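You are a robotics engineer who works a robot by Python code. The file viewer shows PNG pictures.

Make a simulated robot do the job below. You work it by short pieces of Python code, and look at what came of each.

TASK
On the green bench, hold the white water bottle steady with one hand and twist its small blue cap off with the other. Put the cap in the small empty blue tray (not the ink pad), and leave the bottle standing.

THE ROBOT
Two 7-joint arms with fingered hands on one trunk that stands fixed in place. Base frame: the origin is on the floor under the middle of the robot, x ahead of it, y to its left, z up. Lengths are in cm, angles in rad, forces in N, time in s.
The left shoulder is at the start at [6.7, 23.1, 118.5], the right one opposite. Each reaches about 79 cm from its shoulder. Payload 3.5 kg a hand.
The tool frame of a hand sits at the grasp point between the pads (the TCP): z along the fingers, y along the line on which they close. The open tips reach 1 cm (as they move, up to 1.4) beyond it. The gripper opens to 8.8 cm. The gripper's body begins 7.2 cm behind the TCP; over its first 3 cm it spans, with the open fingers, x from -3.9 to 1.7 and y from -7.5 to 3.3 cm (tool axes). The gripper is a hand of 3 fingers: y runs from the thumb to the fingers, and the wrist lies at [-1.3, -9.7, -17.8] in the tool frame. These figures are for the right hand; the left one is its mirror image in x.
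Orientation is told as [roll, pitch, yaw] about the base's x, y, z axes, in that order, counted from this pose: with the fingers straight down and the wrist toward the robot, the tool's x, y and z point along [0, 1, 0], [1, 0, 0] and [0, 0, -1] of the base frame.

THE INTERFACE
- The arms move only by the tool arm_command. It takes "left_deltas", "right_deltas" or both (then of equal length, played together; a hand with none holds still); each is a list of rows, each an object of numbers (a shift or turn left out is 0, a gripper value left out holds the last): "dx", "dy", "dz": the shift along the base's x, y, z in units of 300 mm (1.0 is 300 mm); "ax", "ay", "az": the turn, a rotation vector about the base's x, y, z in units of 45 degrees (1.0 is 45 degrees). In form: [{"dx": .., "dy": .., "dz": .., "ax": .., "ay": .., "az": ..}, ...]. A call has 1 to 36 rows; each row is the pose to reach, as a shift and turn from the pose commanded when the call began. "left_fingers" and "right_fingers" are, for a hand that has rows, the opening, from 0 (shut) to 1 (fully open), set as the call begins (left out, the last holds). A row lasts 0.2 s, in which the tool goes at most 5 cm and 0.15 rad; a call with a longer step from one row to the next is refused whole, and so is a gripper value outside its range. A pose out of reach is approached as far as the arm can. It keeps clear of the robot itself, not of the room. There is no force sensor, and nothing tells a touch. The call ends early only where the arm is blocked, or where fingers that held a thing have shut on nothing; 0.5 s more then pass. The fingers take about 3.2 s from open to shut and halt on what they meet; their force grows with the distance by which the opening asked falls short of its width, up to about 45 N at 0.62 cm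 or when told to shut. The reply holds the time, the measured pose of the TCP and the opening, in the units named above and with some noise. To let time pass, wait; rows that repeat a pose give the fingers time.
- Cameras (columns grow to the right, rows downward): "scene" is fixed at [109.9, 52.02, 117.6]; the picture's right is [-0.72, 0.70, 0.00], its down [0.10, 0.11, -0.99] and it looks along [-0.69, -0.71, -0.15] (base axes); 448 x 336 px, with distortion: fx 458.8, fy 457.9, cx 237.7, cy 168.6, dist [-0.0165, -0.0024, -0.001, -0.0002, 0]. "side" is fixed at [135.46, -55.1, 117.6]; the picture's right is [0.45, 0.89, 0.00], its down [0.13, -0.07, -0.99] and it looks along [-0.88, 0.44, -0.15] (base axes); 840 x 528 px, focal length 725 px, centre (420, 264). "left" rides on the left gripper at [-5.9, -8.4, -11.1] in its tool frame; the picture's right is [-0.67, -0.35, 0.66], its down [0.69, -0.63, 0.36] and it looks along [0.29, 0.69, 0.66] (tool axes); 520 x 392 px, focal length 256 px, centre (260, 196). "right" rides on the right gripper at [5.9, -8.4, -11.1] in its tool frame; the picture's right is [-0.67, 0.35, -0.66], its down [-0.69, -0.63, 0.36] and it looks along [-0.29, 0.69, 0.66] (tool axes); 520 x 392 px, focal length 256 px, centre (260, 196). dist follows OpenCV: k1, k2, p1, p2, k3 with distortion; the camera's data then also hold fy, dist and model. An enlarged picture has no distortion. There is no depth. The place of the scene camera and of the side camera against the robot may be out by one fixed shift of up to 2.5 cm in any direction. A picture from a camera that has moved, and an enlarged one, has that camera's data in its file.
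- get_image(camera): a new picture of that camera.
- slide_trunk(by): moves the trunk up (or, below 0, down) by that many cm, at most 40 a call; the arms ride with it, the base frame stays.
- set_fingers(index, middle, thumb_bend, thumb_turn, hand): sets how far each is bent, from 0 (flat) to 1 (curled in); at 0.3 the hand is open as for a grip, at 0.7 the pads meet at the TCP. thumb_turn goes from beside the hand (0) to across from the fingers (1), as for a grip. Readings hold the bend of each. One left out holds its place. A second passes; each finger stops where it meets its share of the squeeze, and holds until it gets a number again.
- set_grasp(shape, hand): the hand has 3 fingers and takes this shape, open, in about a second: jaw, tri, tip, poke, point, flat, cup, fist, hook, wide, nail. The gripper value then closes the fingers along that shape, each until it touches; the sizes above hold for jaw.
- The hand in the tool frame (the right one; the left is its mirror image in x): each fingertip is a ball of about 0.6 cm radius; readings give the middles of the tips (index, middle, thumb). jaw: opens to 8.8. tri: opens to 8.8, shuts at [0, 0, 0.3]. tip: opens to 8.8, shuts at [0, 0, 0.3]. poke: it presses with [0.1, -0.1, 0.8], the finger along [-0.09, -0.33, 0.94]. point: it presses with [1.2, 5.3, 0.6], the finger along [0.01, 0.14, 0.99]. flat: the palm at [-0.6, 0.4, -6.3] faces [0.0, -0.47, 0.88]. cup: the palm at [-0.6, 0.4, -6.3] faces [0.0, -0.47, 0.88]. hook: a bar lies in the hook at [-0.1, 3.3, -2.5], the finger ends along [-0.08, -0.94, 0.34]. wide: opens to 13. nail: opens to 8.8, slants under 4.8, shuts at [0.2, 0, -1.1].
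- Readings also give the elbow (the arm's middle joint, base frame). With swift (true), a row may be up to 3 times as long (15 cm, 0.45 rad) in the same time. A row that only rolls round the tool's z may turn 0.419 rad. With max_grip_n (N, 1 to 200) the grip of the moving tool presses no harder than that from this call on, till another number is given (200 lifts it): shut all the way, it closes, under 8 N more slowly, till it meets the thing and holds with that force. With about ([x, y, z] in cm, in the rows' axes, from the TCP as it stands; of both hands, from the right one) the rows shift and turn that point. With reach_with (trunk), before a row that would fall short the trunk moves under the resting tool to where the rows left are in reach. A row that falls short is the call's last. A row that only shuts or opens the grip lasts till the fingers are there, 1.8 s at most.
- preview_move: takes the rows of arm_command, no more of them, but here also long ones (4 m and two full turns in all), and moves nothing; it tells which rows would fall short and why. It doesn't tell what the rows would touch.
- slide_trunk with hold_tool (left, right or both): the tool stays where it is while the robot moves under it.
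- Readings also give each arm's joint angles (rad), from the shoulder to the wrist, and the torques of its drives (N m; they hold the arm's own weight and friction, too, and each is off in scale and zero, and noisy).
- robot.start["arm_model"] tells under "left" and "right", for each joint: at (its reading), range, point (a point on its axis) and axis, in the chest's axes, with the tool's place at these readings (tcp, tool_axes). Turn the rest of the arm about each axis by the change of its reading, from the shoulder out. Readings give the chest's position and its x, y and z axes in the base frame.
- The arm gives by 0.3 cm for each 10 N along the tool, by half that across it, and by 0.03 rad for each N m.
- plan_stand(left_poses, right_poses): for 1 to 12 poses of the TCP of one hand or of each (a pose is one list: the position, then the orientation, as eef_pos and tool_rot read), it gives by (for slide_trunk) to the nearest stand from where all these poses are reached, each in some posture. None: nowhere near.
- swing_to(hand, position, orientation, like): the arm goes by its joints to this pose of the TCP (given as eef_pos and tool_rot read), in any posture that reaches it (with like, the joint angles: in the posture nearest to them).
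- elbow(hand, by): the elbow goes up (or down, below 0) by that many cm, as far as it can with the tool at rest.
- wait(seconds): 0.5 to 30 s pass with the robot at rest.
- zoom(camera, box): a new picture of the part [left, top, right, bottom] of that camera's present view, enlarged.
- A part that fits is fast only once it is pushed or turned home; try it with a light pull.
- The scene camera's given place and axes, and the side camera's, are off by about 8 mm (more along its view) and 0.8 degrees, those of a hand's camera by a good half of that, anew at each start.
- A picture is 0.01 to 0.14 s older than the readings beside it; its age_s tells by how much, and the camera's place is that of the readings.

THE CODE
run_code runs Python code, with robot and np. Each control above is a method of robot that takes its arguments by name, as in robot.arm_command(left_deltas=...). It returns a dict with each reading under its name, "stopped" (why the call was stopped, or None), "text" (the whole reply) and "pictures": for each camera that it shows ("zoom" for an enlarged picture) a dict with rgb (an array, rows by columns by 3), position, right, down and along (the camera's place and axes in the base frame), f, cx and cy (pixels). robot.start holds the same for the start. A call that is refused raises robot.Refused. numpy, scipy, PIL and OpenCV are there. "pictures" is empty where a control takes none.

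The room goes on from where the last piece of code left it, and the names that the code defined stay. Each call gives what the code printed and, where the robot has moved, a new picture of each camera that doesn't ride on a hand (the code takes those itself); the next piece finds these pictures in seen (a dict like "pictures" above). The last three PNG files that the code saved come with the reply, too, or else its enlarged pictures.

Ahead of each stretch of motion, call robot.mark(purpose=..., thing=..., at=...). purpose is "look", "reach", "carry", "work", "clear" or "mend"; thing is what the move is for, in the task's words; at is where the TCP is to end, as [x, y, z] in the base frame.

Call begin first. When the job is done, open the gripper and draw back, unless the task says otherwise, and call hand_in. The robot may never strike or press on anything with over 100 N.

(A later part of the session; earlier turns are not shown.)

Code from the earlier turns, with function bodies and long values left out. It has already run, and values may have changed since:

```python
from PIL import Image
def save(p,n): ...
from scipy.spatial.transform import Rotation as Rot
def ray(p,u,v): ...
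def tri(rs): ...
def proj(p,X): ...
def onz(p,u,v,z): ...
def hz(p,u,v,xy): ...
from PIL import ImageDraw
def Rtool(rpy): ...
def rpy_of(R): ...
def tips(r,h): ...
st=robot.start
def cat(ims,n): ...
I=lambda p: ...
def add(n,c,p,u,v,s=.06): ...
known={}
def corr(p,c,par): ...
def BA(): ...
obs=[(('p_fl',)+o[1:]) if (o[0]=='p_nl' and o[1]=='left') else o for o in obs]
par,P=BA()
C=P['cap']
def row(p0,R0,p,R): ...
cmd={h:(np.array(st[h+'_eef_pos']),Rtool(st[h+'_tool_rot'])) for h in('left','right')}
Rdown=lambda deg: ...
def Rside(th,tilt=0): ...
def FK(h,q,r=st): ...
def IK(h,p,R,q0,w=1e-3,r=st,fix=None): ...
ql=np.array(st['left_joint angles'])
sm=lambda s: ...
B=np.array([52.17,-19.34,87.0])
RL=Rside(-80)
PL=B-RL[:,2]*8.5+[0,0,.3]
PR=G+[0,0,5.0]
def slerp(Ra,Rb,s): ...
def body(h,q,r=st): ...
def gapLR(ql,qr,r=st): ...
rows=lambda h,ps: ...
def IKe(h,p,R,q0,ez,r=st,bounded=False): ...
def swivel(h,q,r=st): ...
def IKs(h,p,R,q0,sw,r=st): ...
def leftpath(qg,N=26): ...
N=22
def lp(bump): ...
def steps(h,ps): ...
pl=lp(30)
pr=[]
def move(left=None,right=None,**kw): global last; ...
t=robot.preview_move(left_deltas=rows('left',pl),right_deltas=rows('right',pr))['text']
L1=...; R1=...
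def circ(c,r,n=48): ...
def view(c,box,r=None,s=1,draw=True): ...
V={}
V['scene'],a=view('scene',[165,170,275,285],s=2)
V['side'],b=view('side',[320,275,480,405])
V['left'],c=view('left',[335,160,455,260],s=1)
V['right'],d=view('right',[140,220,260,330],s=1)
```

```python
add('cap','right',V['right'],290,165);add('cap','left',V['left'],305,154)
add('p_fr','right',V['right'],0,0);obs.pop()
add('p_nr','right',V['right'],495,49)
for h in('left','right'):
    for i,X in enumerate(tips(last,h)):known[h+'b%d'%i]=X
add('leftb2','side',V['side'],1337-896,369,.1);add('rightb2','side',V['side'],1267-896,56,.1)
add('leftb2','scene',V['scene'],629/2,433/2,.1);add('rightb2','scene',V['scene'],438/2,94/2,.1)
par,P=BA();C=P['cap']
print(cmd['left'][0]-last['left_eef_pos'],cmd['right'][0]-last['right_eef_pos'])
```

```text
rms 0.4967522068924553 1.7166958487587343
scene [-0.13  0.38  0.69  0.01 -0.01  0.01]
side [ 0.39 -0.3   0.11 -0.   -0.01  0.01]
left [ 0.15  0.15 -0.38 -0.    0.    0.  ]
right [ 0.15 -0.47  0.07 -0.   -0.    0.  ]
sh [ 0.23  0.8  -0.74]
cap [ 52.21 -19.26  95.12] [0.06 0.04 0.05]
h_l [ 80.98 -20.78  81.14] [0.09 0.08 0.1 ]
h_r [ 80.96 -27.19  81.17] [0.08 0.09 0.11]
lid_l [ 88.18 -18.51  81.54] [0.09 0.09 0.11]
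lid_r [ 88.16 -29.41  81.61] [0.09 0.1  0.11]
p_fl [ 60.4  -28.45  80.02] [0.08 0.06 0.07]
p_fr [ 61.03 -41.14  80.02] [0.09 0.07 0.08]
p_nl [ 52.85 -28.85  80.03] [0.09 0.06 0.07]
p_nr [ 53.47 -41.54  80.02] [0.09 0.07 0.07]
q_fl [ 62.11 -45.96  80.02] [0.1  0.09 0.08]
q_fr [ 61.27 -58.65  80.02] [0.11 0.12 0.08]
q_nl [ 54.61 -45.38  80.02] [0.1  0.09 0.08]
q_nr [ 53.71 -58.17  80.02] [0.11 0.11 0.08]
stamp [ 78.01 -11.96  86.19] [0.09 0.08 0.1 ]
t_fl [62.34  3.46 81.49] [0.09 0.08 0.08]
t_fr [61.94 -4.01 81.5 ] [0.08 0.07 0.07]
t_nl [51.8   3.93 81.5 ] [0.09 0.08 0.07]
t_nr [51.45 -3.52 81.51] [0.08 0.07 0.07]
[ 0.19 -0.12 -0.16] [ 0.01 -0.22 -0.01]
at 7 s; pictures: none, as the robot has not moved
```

```python
for h in('left','right'):cmd[h]=(np.array(last[h+'_eef_pos']),cmd[h][1])
def line(h,p,R=None,n=8):
    a,Ra=cmd[h];R=Ra if R is None else R
    return [(a+(np.array(p)-a)*sm(i/n),slerp(Ra,R,sm(i/n))) for i in range(1,n+1)]
B=np.array([C[0],C[1],87.1])
robot.mark(purpose='reach',thing='white water bottle',at=[float(v) for v in B])
move(left=line('left',B,n=8))
err=np.linalg.norm(np.array(last['left_eef_pos'])-B);print('err',err)
if err<.3 and not last['stopped']:
    move(left=[cmd['left']],left_fingers=0,max_grip_n=35)
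V['scene'],a=view('scene',[165,170,275,290],s=2);V['side'],b=view('side',[310,285,470,455])
cat([a,b],'a.png')
```

```text
time_s: 9.6
left_eef_pos: [52.32, -19.3, 87.05]
left_tool_rot: [-1.564, -0.002, 0.173]
left_finger_gap: 8.78
left_shape: jaw
left_bend: [0.3, 0.3, 0.3, 0.97]
left_fingertips: [[-0.55, 4.83, 0.16], [0.94, 5.07, 0.28], [-0.04, -5.03, 0.19]]
left_joint angles: [0.553, -0.162, -0.583, 1.15, -2.679, -0.014, -1.923]
left_joint torques: [9.67, -4.63, 0.67, 5.49, -0.11, -0.5, -0.04]
left_elbow: [18.43, 15.94, 89.3]
right_eef_pos: [52.14, -19.1, 100.02]
right_tool_rot: [0.001, 0.003, -0.958]
right_finger_gap: 5.76
right_shape: jaw
right_bend: [0.45, 0.45, 0.43, 0.99]
right_fingertips: [[0.51, 3.27, 0.38], [-0.94, 3.33, 0.3], [0.05, -3.35, 0.31]]
right_joint angles: [2.107, 0.904, -1.986, 1.85, 1.953, -1.716, 2.801]
right_joint torques: [14.75, 3.91, 4.69, -2.13, -0.24, -0.3, -0.01]
right_elbow: [31.89, -33.66, 130.97]
left joints allow a turn about the tool's z of: [0.873, 0.0]
trunk travel left (down, up): [-23.6, 21.8]
chest position: [1.18, -0.21, 115.93]
chest axes: [[0.9916, 0.0001, -0.1296], [0.0, 1.0, 0.0008], [0.1296, -0.0008, 0.9916]]
STOPPED None
err 0.12507935475072507
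time_s: 11.7
left_eef_pos: [52.52, -19.34, 87.09]
left_tool_rot: [-1.564, -0.003, 0.173]
left_finger_gap: 4.27
left_shape: jaw
left_bend: [0.47, 0.47, 0.55, 1.0]
left_fingertips: [[-0.4, 3.13, 0.25], [0.95, 3.13, 0.27], [0.0, -2.98, 0.35]]
left_joint angles: [0.553, -0.159, -0.585, 1.152, -2.677, -0.012, -1.923]
left_joint torques: [9.54, -4.5, 0.62, 4.42, -0.01, -0.33, 0.05]
left_elbow: [18.43, 16.24, 89.24]
right_eef_pos: [52.14, -19.11, 100.03]
right_tool_rot: [0.001, 0.003, -0.958]
right_finger_gap: 5.76
right_shape: jaw
right_bend: [0.45, 0.45, 0.43, 0.99]
right_fingertips: [[0.51, 3.27, 0.38], [-0.94, 3.33, 0.3], [0.05, -3.35, 0.31]]
right_joint angles: [2.107, 0.904, -1.986, 1.85, 1.953, -1.716, 2.801]
right_joint torques: [14.43, 2.85, 4.96, -2.5, -0.25, -0.31, 0.0]
right_elbow: [31.89, -33.66, 130.97]
left joints allow a turn about the tool's z of: [0.873, 0.0]
trunk travel left (down, up): [-23.6, 21.8]
chest position: [1.17, -0.21, 115.93]
chest axes: [[0.9916, 0.0001, -0.1294], [0.0, 1.0, 0.0009], [0.1294, -0.0009, 0.9916]]
STOPPED None
at 12 s; pictures: scene, side, a.png
```

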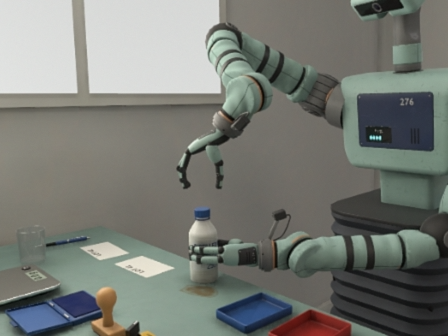

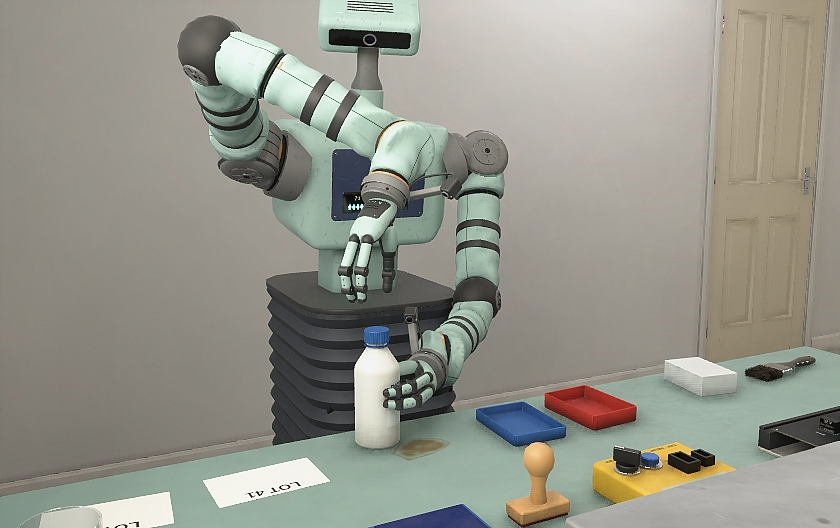

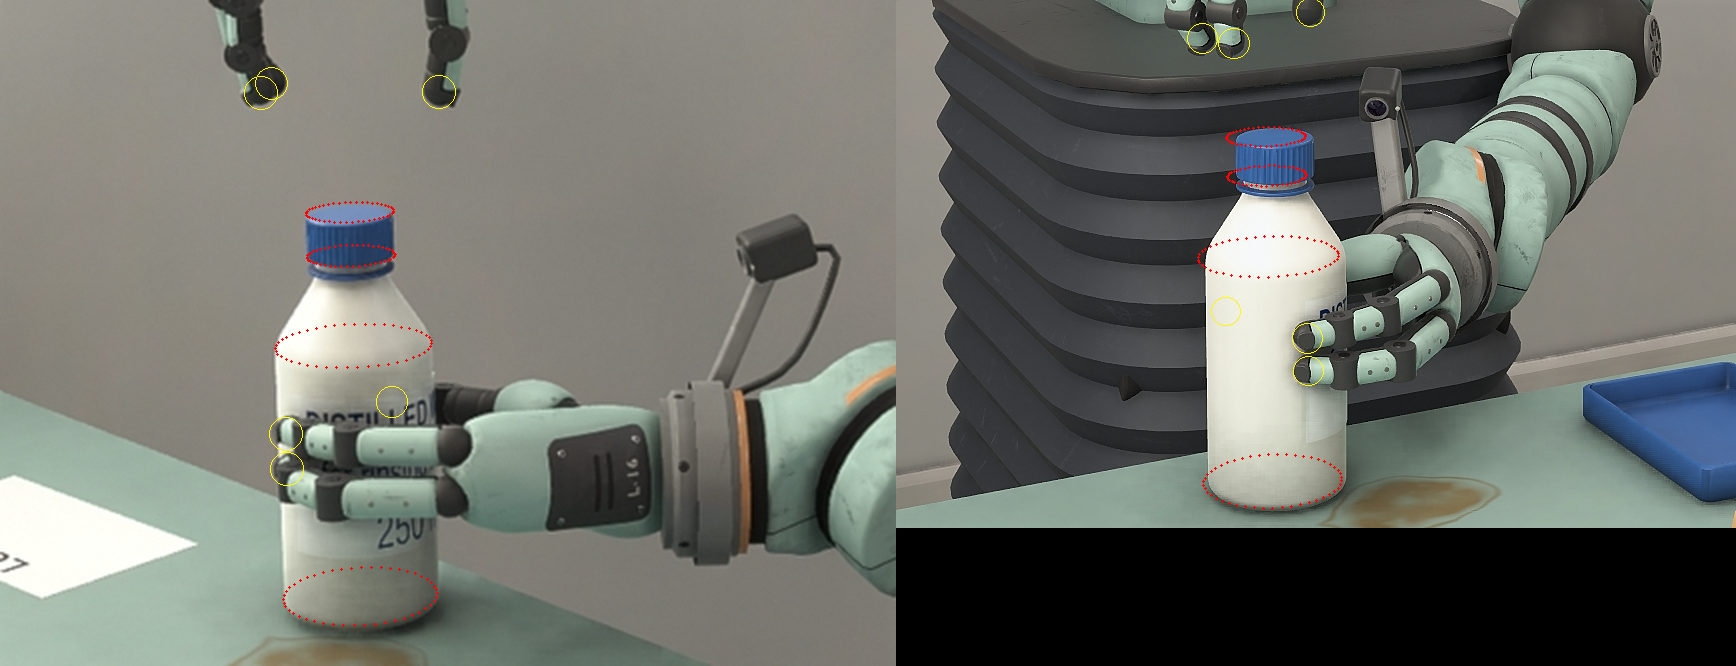

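```python
V['left'],c=view('left',[150,150,470,392],s=2);V['right'],d=view('right',[60,190,270,360],s=2)
cat([c,d],'b.png')
V['scene'],a=view('scene',[175,195,231,237],s=2);V['side'],b=view('side',[335,312,415,362])
cat([a,b],'a.png')
print(proj(corr(V['scene'],'scene',par),C)*2,proj(corr(V['side'],'side',par),C))
```

```text
[437.   210.86] [409.21 180.25]
at 12 s; pictures: a.png
```

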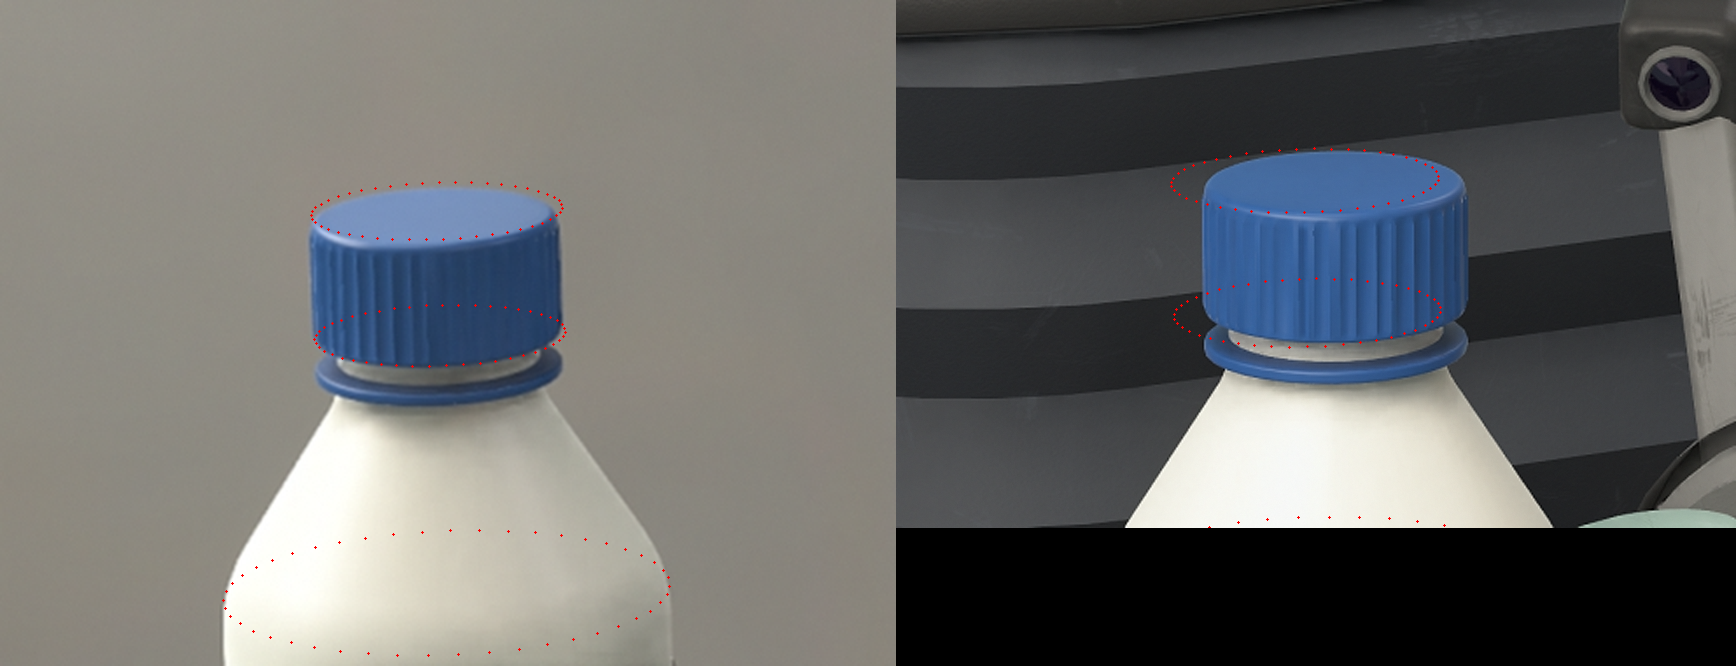

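View /workdir/runs/start0/b.png

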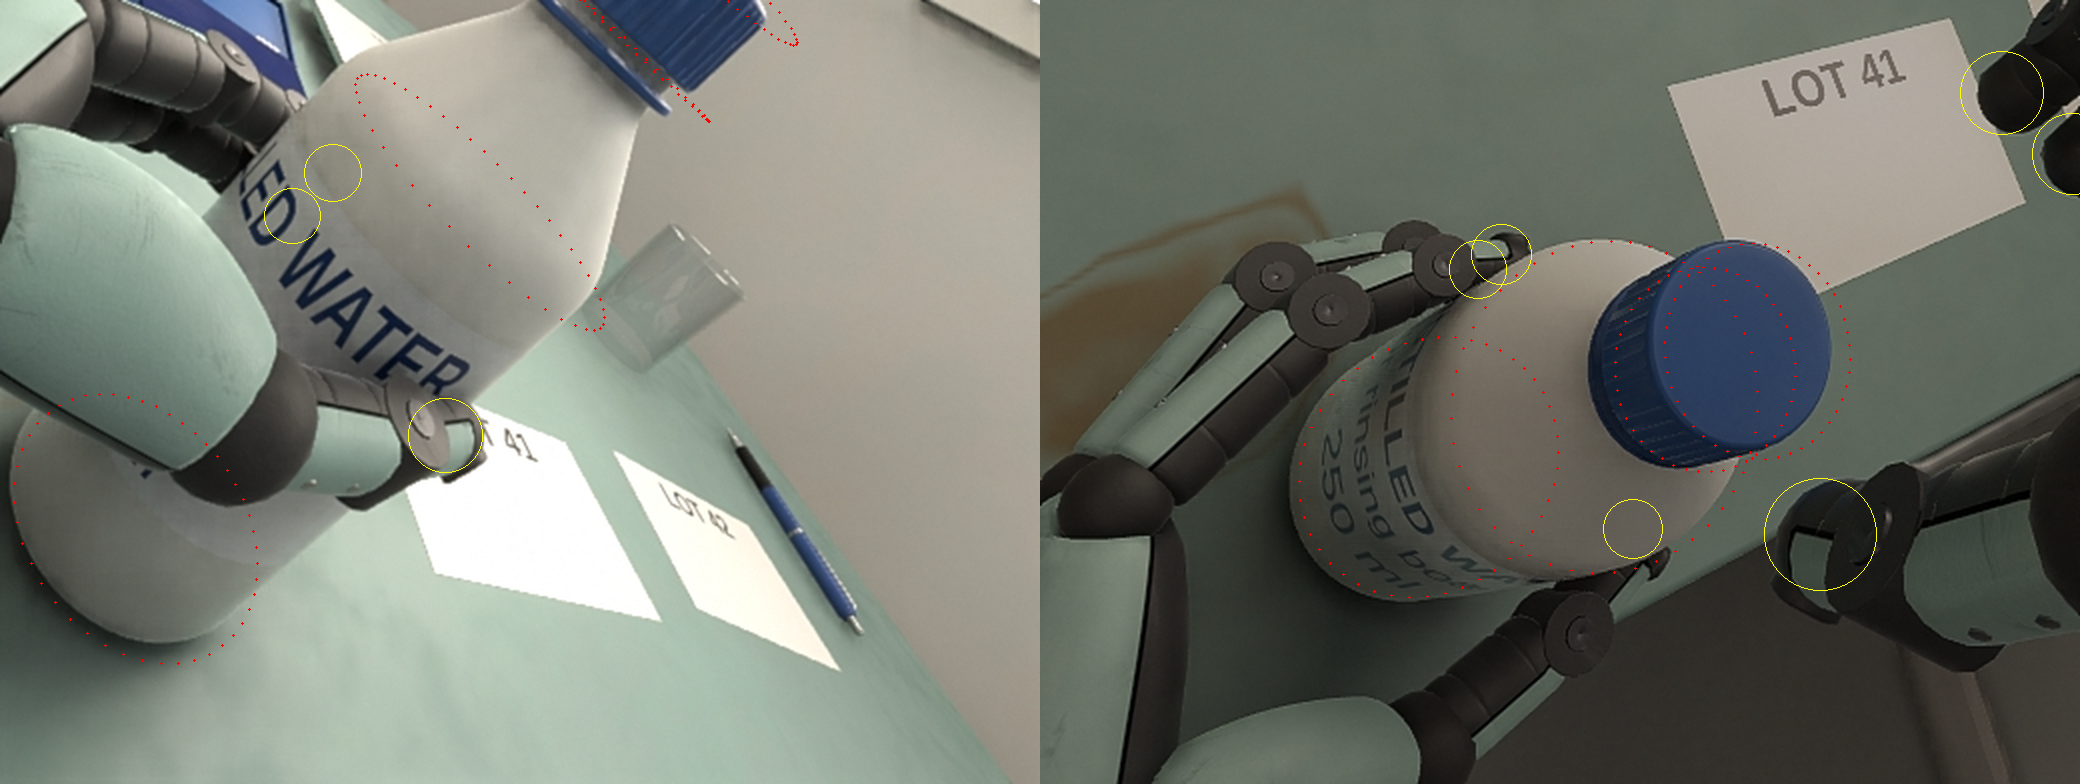

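```python
C1,res=tri([ray(corr(V[c],c,par),*uv) for c,uv in dict(scene=(435/2,215/2),side=(439,183),right=(701/2,346/2)).items()]);print(C1,res)
C0=C.copy();C=C1
G=np.array([C[0],C[1],94.6])+Rdown(-55)[:,0]*0.1
robot.mark(purpose='reach',thing='small blue cap',at=[float(v) for v in G])
move(right=line('right',G,n=6),right_fingers=0.52)
V['scene'],a=view('scene',[165,180,245,240],s=2);V['side'],b=view('side',[325,300,425,365])
V['right'],d=view('right',[160,150,360,330])
cat([a,b,d],'a.png')
```

```text
[ 52.4  -18.97  95.11] [array([-0.04,  0.04, -0.03]), array([-0.01, -0.01,  0.01]), array([ 0.05, -0.03,  0.02])]
time_s: 13.3
left_eef_pos: [52.52, -19.35, 87.09]
left_tool_rot: [-1.564, -0.007, 0.172]
left_finger_gap: 4.25
left_shape: jaw
left_bend: [0.47, 0.47, 0.55, 1.0]
left_fingertips: [[-0.4, 3.13, 0.25], [0.95, 3.13, 0.27], [0.0, -2.98, 0.35]]
left_joint angles: [0.553, -0.159, -0.585, 1.152, -2.677, -0.014, -1.923]
left_joint torques: [9.19, -3.3, 0.62, 4.65, -0.05, -0.2, 0.0]
left_elbow: [18.43, 16.24, 89.24]
right_eef_pos: [52.51, -19.12, 94.77]
right_tool_rot: [-0.001, 0.003, -0.958]
right_finger_gap: 4.46
right_shape: jaw
right_bend: [0.5, 0.49, 0.5, 1.0]
right_fingertips: [[0.45, 2.78, 0.25], [-0.89, 2.89, 0.35], [0.02, -2.87, 0.19]]
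right_joint angles: [1.997, 0.84, -2.009, 1.819, 1.836, -1.649, 2.848]
right_joint torques: [15.53, 4.87, 4.84, -1.81, -0.3, -0.33, 0.04]
right_elbow: [33.56, -32.84, 128.34]
right joints allow a turn about the tool's z of: [0.698, -1.571]
trunk travel left (down, up): [-23.6, 21.8]
chest position: [1.18, -0.21, 115.93]
chest axes: [[0.9916, 0.0001, -0.1295], [0.0, 1.0, 0.0008], [0.1295, -0.0008, 0.9916]]
STOPPED None
at 13 s; pictures: scene, side
```

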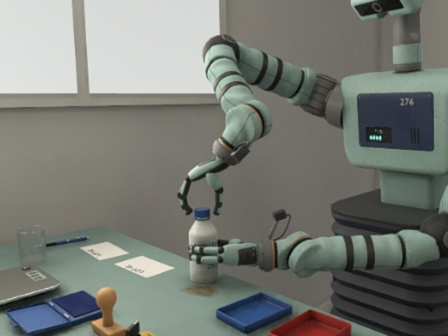

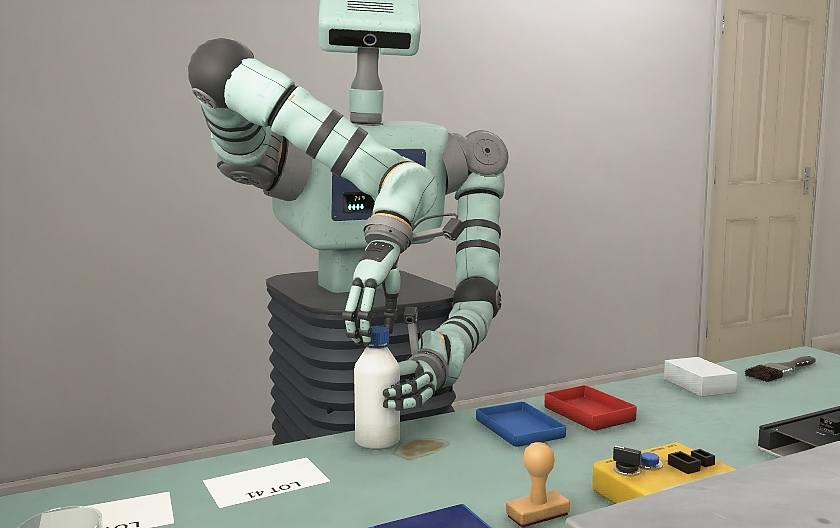

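View /workdir/runs/start0/a.png

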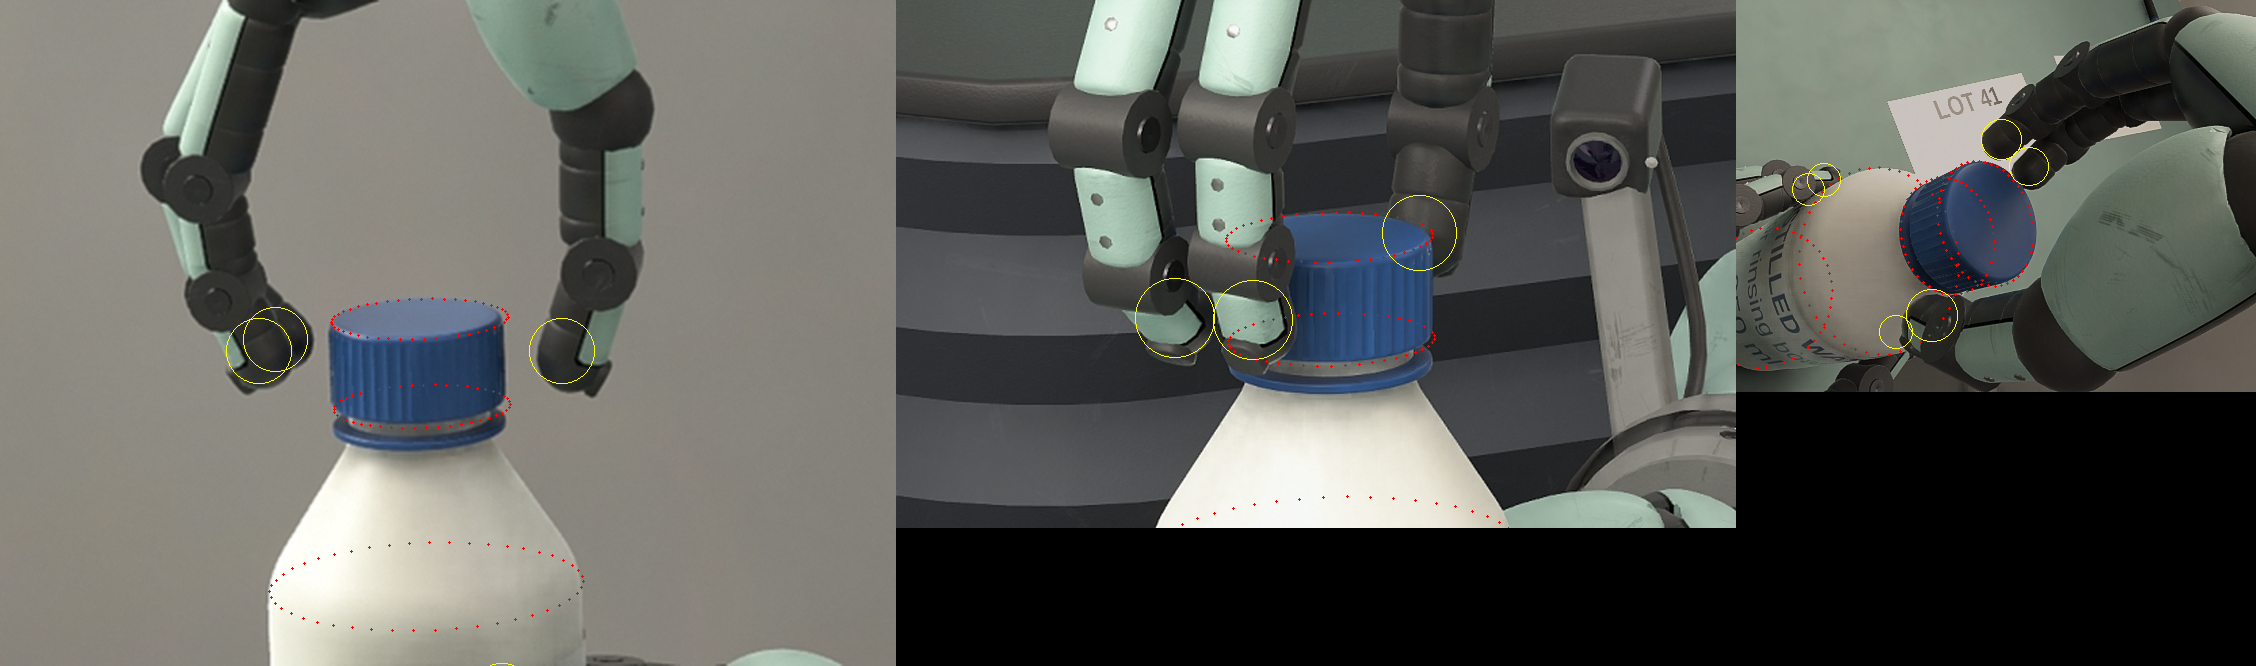

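```python
print(G,cmd['right'][0]-last['right_eef_pos'])
def twist(y0,y1,z0,z1,n,off=np.zeros(3)):
    # eased ends, steady middle
    w=np.ones(n);w[0]=w[-1]=.35;w[1]=w[-2]=.7;s=np.cumsum(w)/w.sum();out=[]
    for k in s:
        R=Rdown(y0+(y1-y0)*k);out.append((np.array([C[0],C[1],z0+(z1-z0)*k])+R[:,0]*.1+off,R))
    return out
for y1 in(110,120,135,150):
    print(y1,robot.preview_move(right_deltas=rows('right',twist(-55,y1,94.5,94.6,24)))['text'].split('\n')[0])
```

```text
[ 52.48 -18.91  94.6 ] [-0.03  0.21 -0.17]
110 every row is in reach
120 every row is in reach
135 right hand would fall short: row 22, 23, 24 (row 22: joint 3, 7 at its end (1 is at the shoulder); short by 0.2 cm and 2.286 rad; another posture of the arm reaches the last pose; with reach_with the robot looks for a place from which the rows are in reach)
150 right hand would fall short: row 21, 22, 23, 24 (row 21: joint 3, 7 at its end (1 is at the shoulder); short by 0.2 cm and 2.199 rad; another posture of the arm reaches the last pose; with reach_with the robot looks for a place from which the rows are in reach)
at 13 s; pictures: scene, side
```

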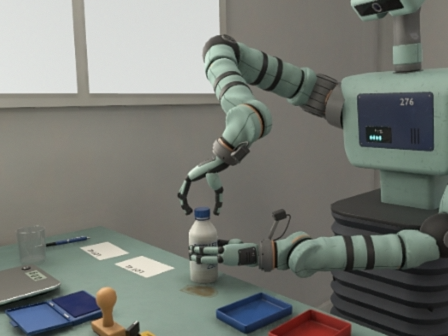

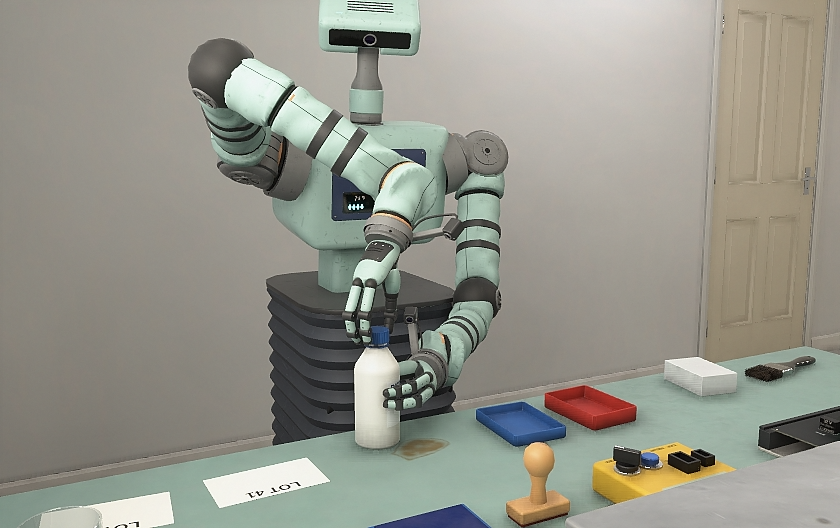

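```python
cmd['right']=(cmd['right'][0]+[.01,-.22,-.01],cmd['right'][1]);cmd['left']=(cmd['left'][0]+[.19,-.12,-.16],cmd['left'][1])
G[2]=94.5
robot.mark(purpose='reach',thing='small blue cap',at=[float(v) for v in G])
move(right=[(G,Rdown(-55))],right_fingers=0,max_grip_n=45)
def look(n='a.png',draw=False):
    V['scene'],a=view('scene',[165,180,245,240],s=2,draw=draw);V['side'],b=view('side',[325,300,425,365],draw=draw)
    V['right'],d=view('right',[160,150,360,330],s=2,draw=draw);V['left'],c=view('left',[200,90,520,392],s=2,draw=draw)
    cat([a,b],'f_'+n);cat([c,d],'h_'+n)
look('1.png',True)
```

```text
time_s: 14.0
left_eef_pos: [52.52, -19.33, 87.09]
left_tool_rot: [-1.564, -0.007, 0.172]
left_finger_gap: 4.25
left_shape: jaw
left_bend: [0.47, 0.47, 0.55, 1.0]
left_fingertips: [[-0.4, 3.13, 0.25], [0.95, 3.13, 0.27], [0.0, -2.98, 0.35]]
left_joint angles: [0.553, -0.159, -0.585, 1.152, -2.677, -0.016, -1.923]
left_joint torques: [8.54, -3.5, 0.71, 4.72, -0.08, -0.11, -0.01]
left_elbow: [18.43, 16.24, 89.24]
right_eef_pos: [52.39, -18.87, 94.7]
right_tool_rot: [0.001, 0.003, -0.958]
right_finger_gap: 3.43
right_shape: jaw
right_bend: [0.55, 0.56, 0.55, 1.0]
right_fingertips: [[0.52, 2.17, 0.28], [-0.91, 2.25, 0.31], [-0.03, -2.32, 0.18]]
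right_joint angles: [1.997, 0.833, -2.009, 1.817, 1.838, -1.649, 2.854]
right_joint torques: [15.46, 4.52, 4.93, -1.92, -0.21, -0.25, -0.02]
right_elbow: [33.95, -32.78, 128.23]
right joints allow a turn about the tool's z of: [0.698, -1.571]
trunk travel left (down, up): [-23.6, 21.8]
chest position: [1.17, -0.19, 115.93]
chest axes: [[0.9916, 0.0001, -0.1295], [0.0, 1.0, 0.0007], [0.1295, -0.0007, 0.9916]]
STOPPED None
at 14 s; pictures: scene, side, f_1.png
```

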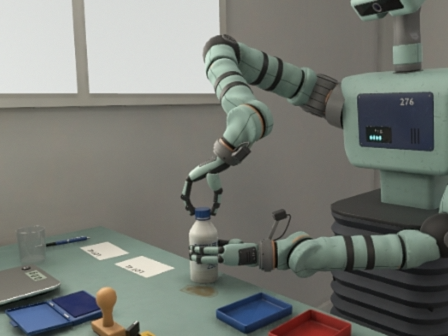

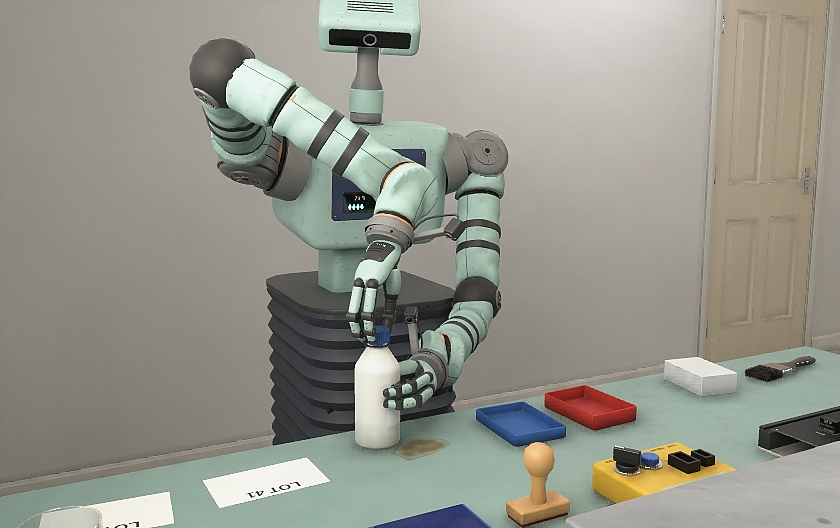

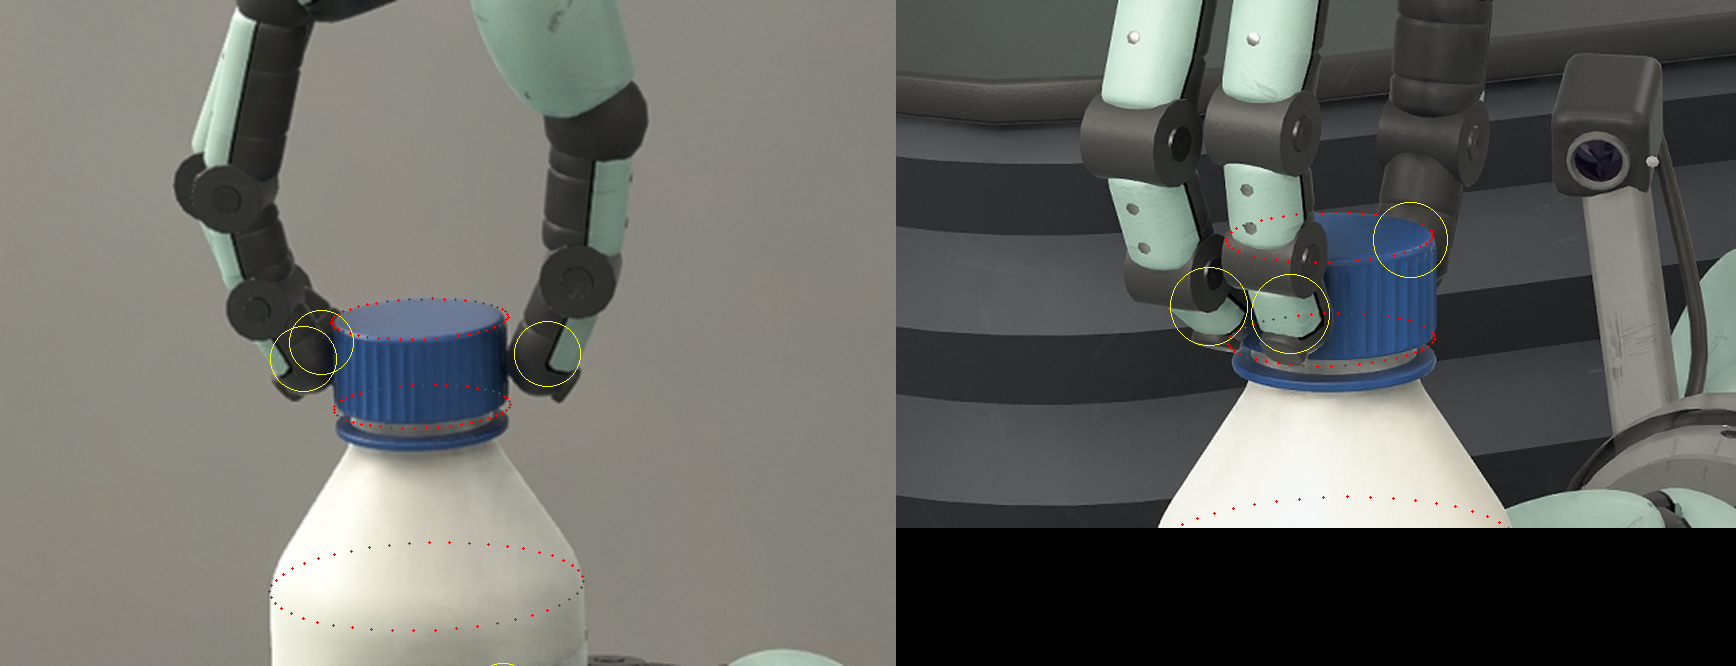

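```python
Lb=robot.get_image(camera='left');print(Lb['text'][:900]);Lb=Lb['pictures']['left']
Vb=dict(V)
ps=twist(-55,120,94.58,94.75,26)
robot.mark(purpose='work',thing='small blue cap',at=[float(v) for v in ps[-1][0]])
move(right=ps)
look('2.png',True)
La=robot.get_image(camera='left')['pictures']['left'];cat([I(Lb),I(La),I(Vb['right']),I(V['right'])],'c.png')
```

```text
taken
time_s: 19.9
left_eef_pos: [52.35, -19.22, 87.06]
left_tool_rot: [-1.564, -0.018, 0.173]
left_finger_gap: 3.34
left_shape: jaw
left_bend: [0.55, 0.59, 0.55, 0.98]
left_fingertips: [[-0.74, 2.23, 0.24], [0.91, 1.87, 0.19], [-0.37, -2.65, 0.26]]
left_joint angles: [0.552, -0.161, -0.59, 1.148, -2.679, -0.031, -1.925]
left_joint torques: [11.88, -3.73, 4.23, 6.88, 0.64, -0.92, 0.66]
left_elbow: [18.54, 16.1, 89.14]
right_eef_pos: [52.33, -19.0, 95.01]
right_tool_rot: [-0.009, -0.009, 2.104]
right_finger_gap: 0.0
right_shape: jaw
right_bend: [0.79, 0.78, 0.83, 0.92]
right_fingertips: [[0.33, -1.73, -0.82], [-0.73, -1.41, -0.59], [1.71, 2.14, -1.22]]
right_joint angles: [1.407, 0.949, -1.22, 1.243, 2.752, -1.775, -1.035]
right_joint torques: [13.98, 7.61, 3.76, 0.33, 0.2, -1.0, 0.36]
right_elbow: [32.38, -39.99, 115.23]
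right joints allow a turn about the tool's z of: [3.142, -0.349]
trunk travel left (down, up): [-23.6, 21.8]
chest position: [1.25, -0.13, 115.99]
chest axes: [[0.9914, 0.0002, -0.1305], [0.0, 1.0, 0.0013], [0.1305, -0.0013, 0.9914]]
STOPPED None
at 20 s; pictures: scene, side, f_2.png
```

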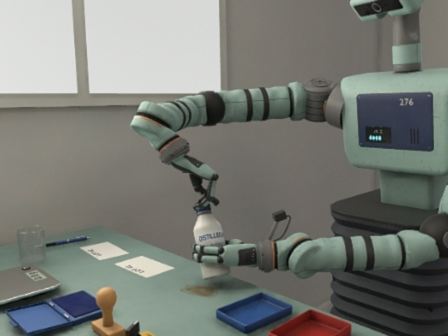

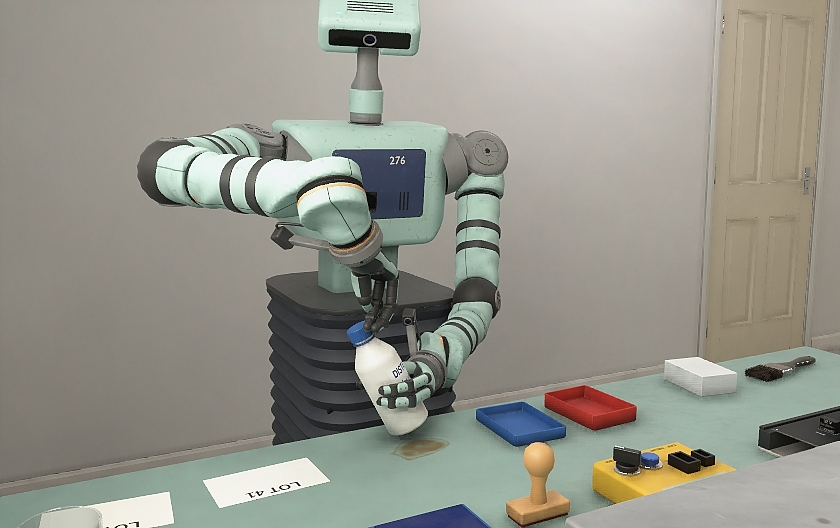

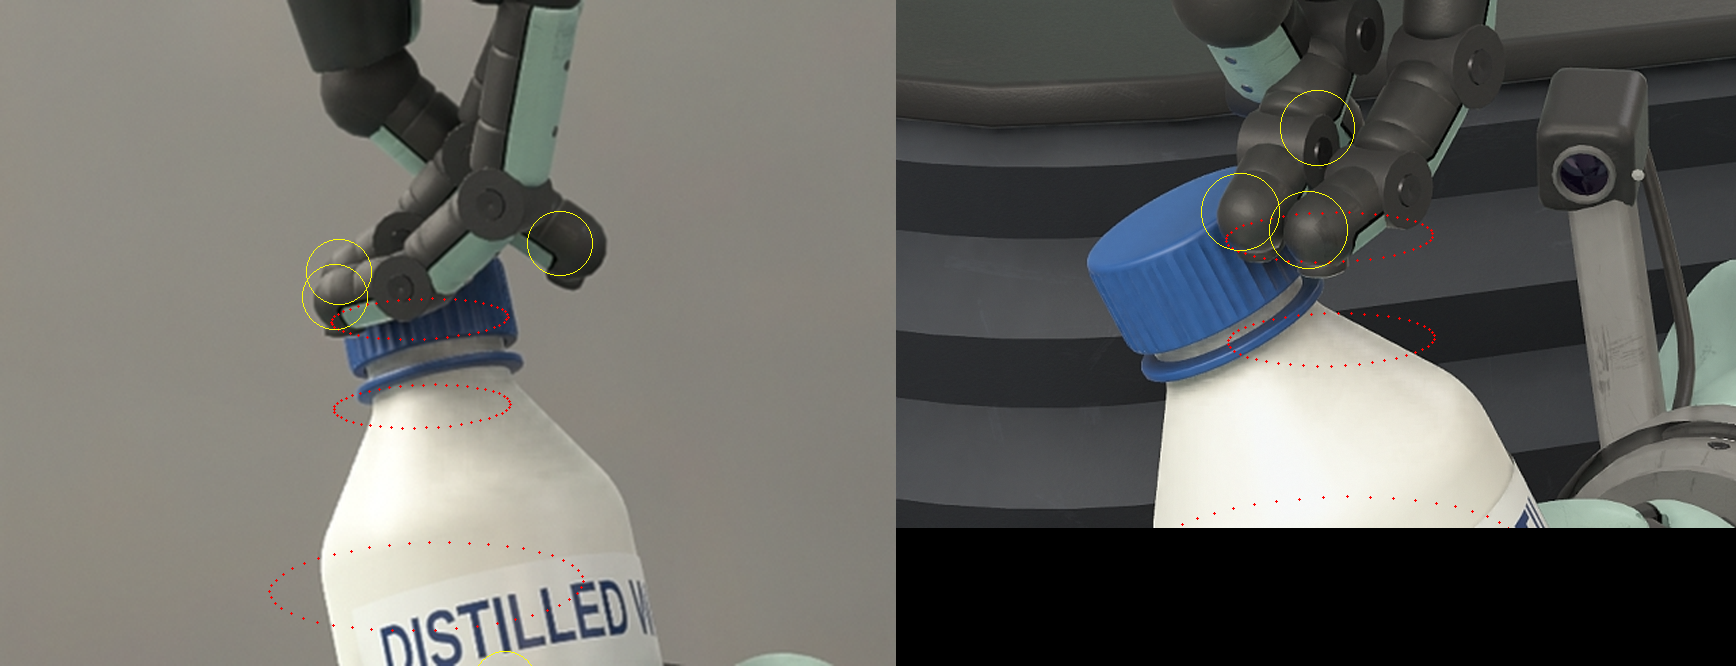

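```python
V['scene'],a=view('scene',[165,180,275,290],s=2,draw=False);V['side'],b=view('side',[310,300,470,450],draw=False)
cat([a,b],'a.png')
Lp=robot.get_image(camera='left')['pictures']['left'];Rp=robot.get_image(camera='right')['pictures']['right']
cat([I(Lp).resize((1040,784),Image.LANCZOS),I(Rp).resize((1040,784),Image.LANCZOS)],'b.png')
```

```text
at 20 s; pictures: a.png
```

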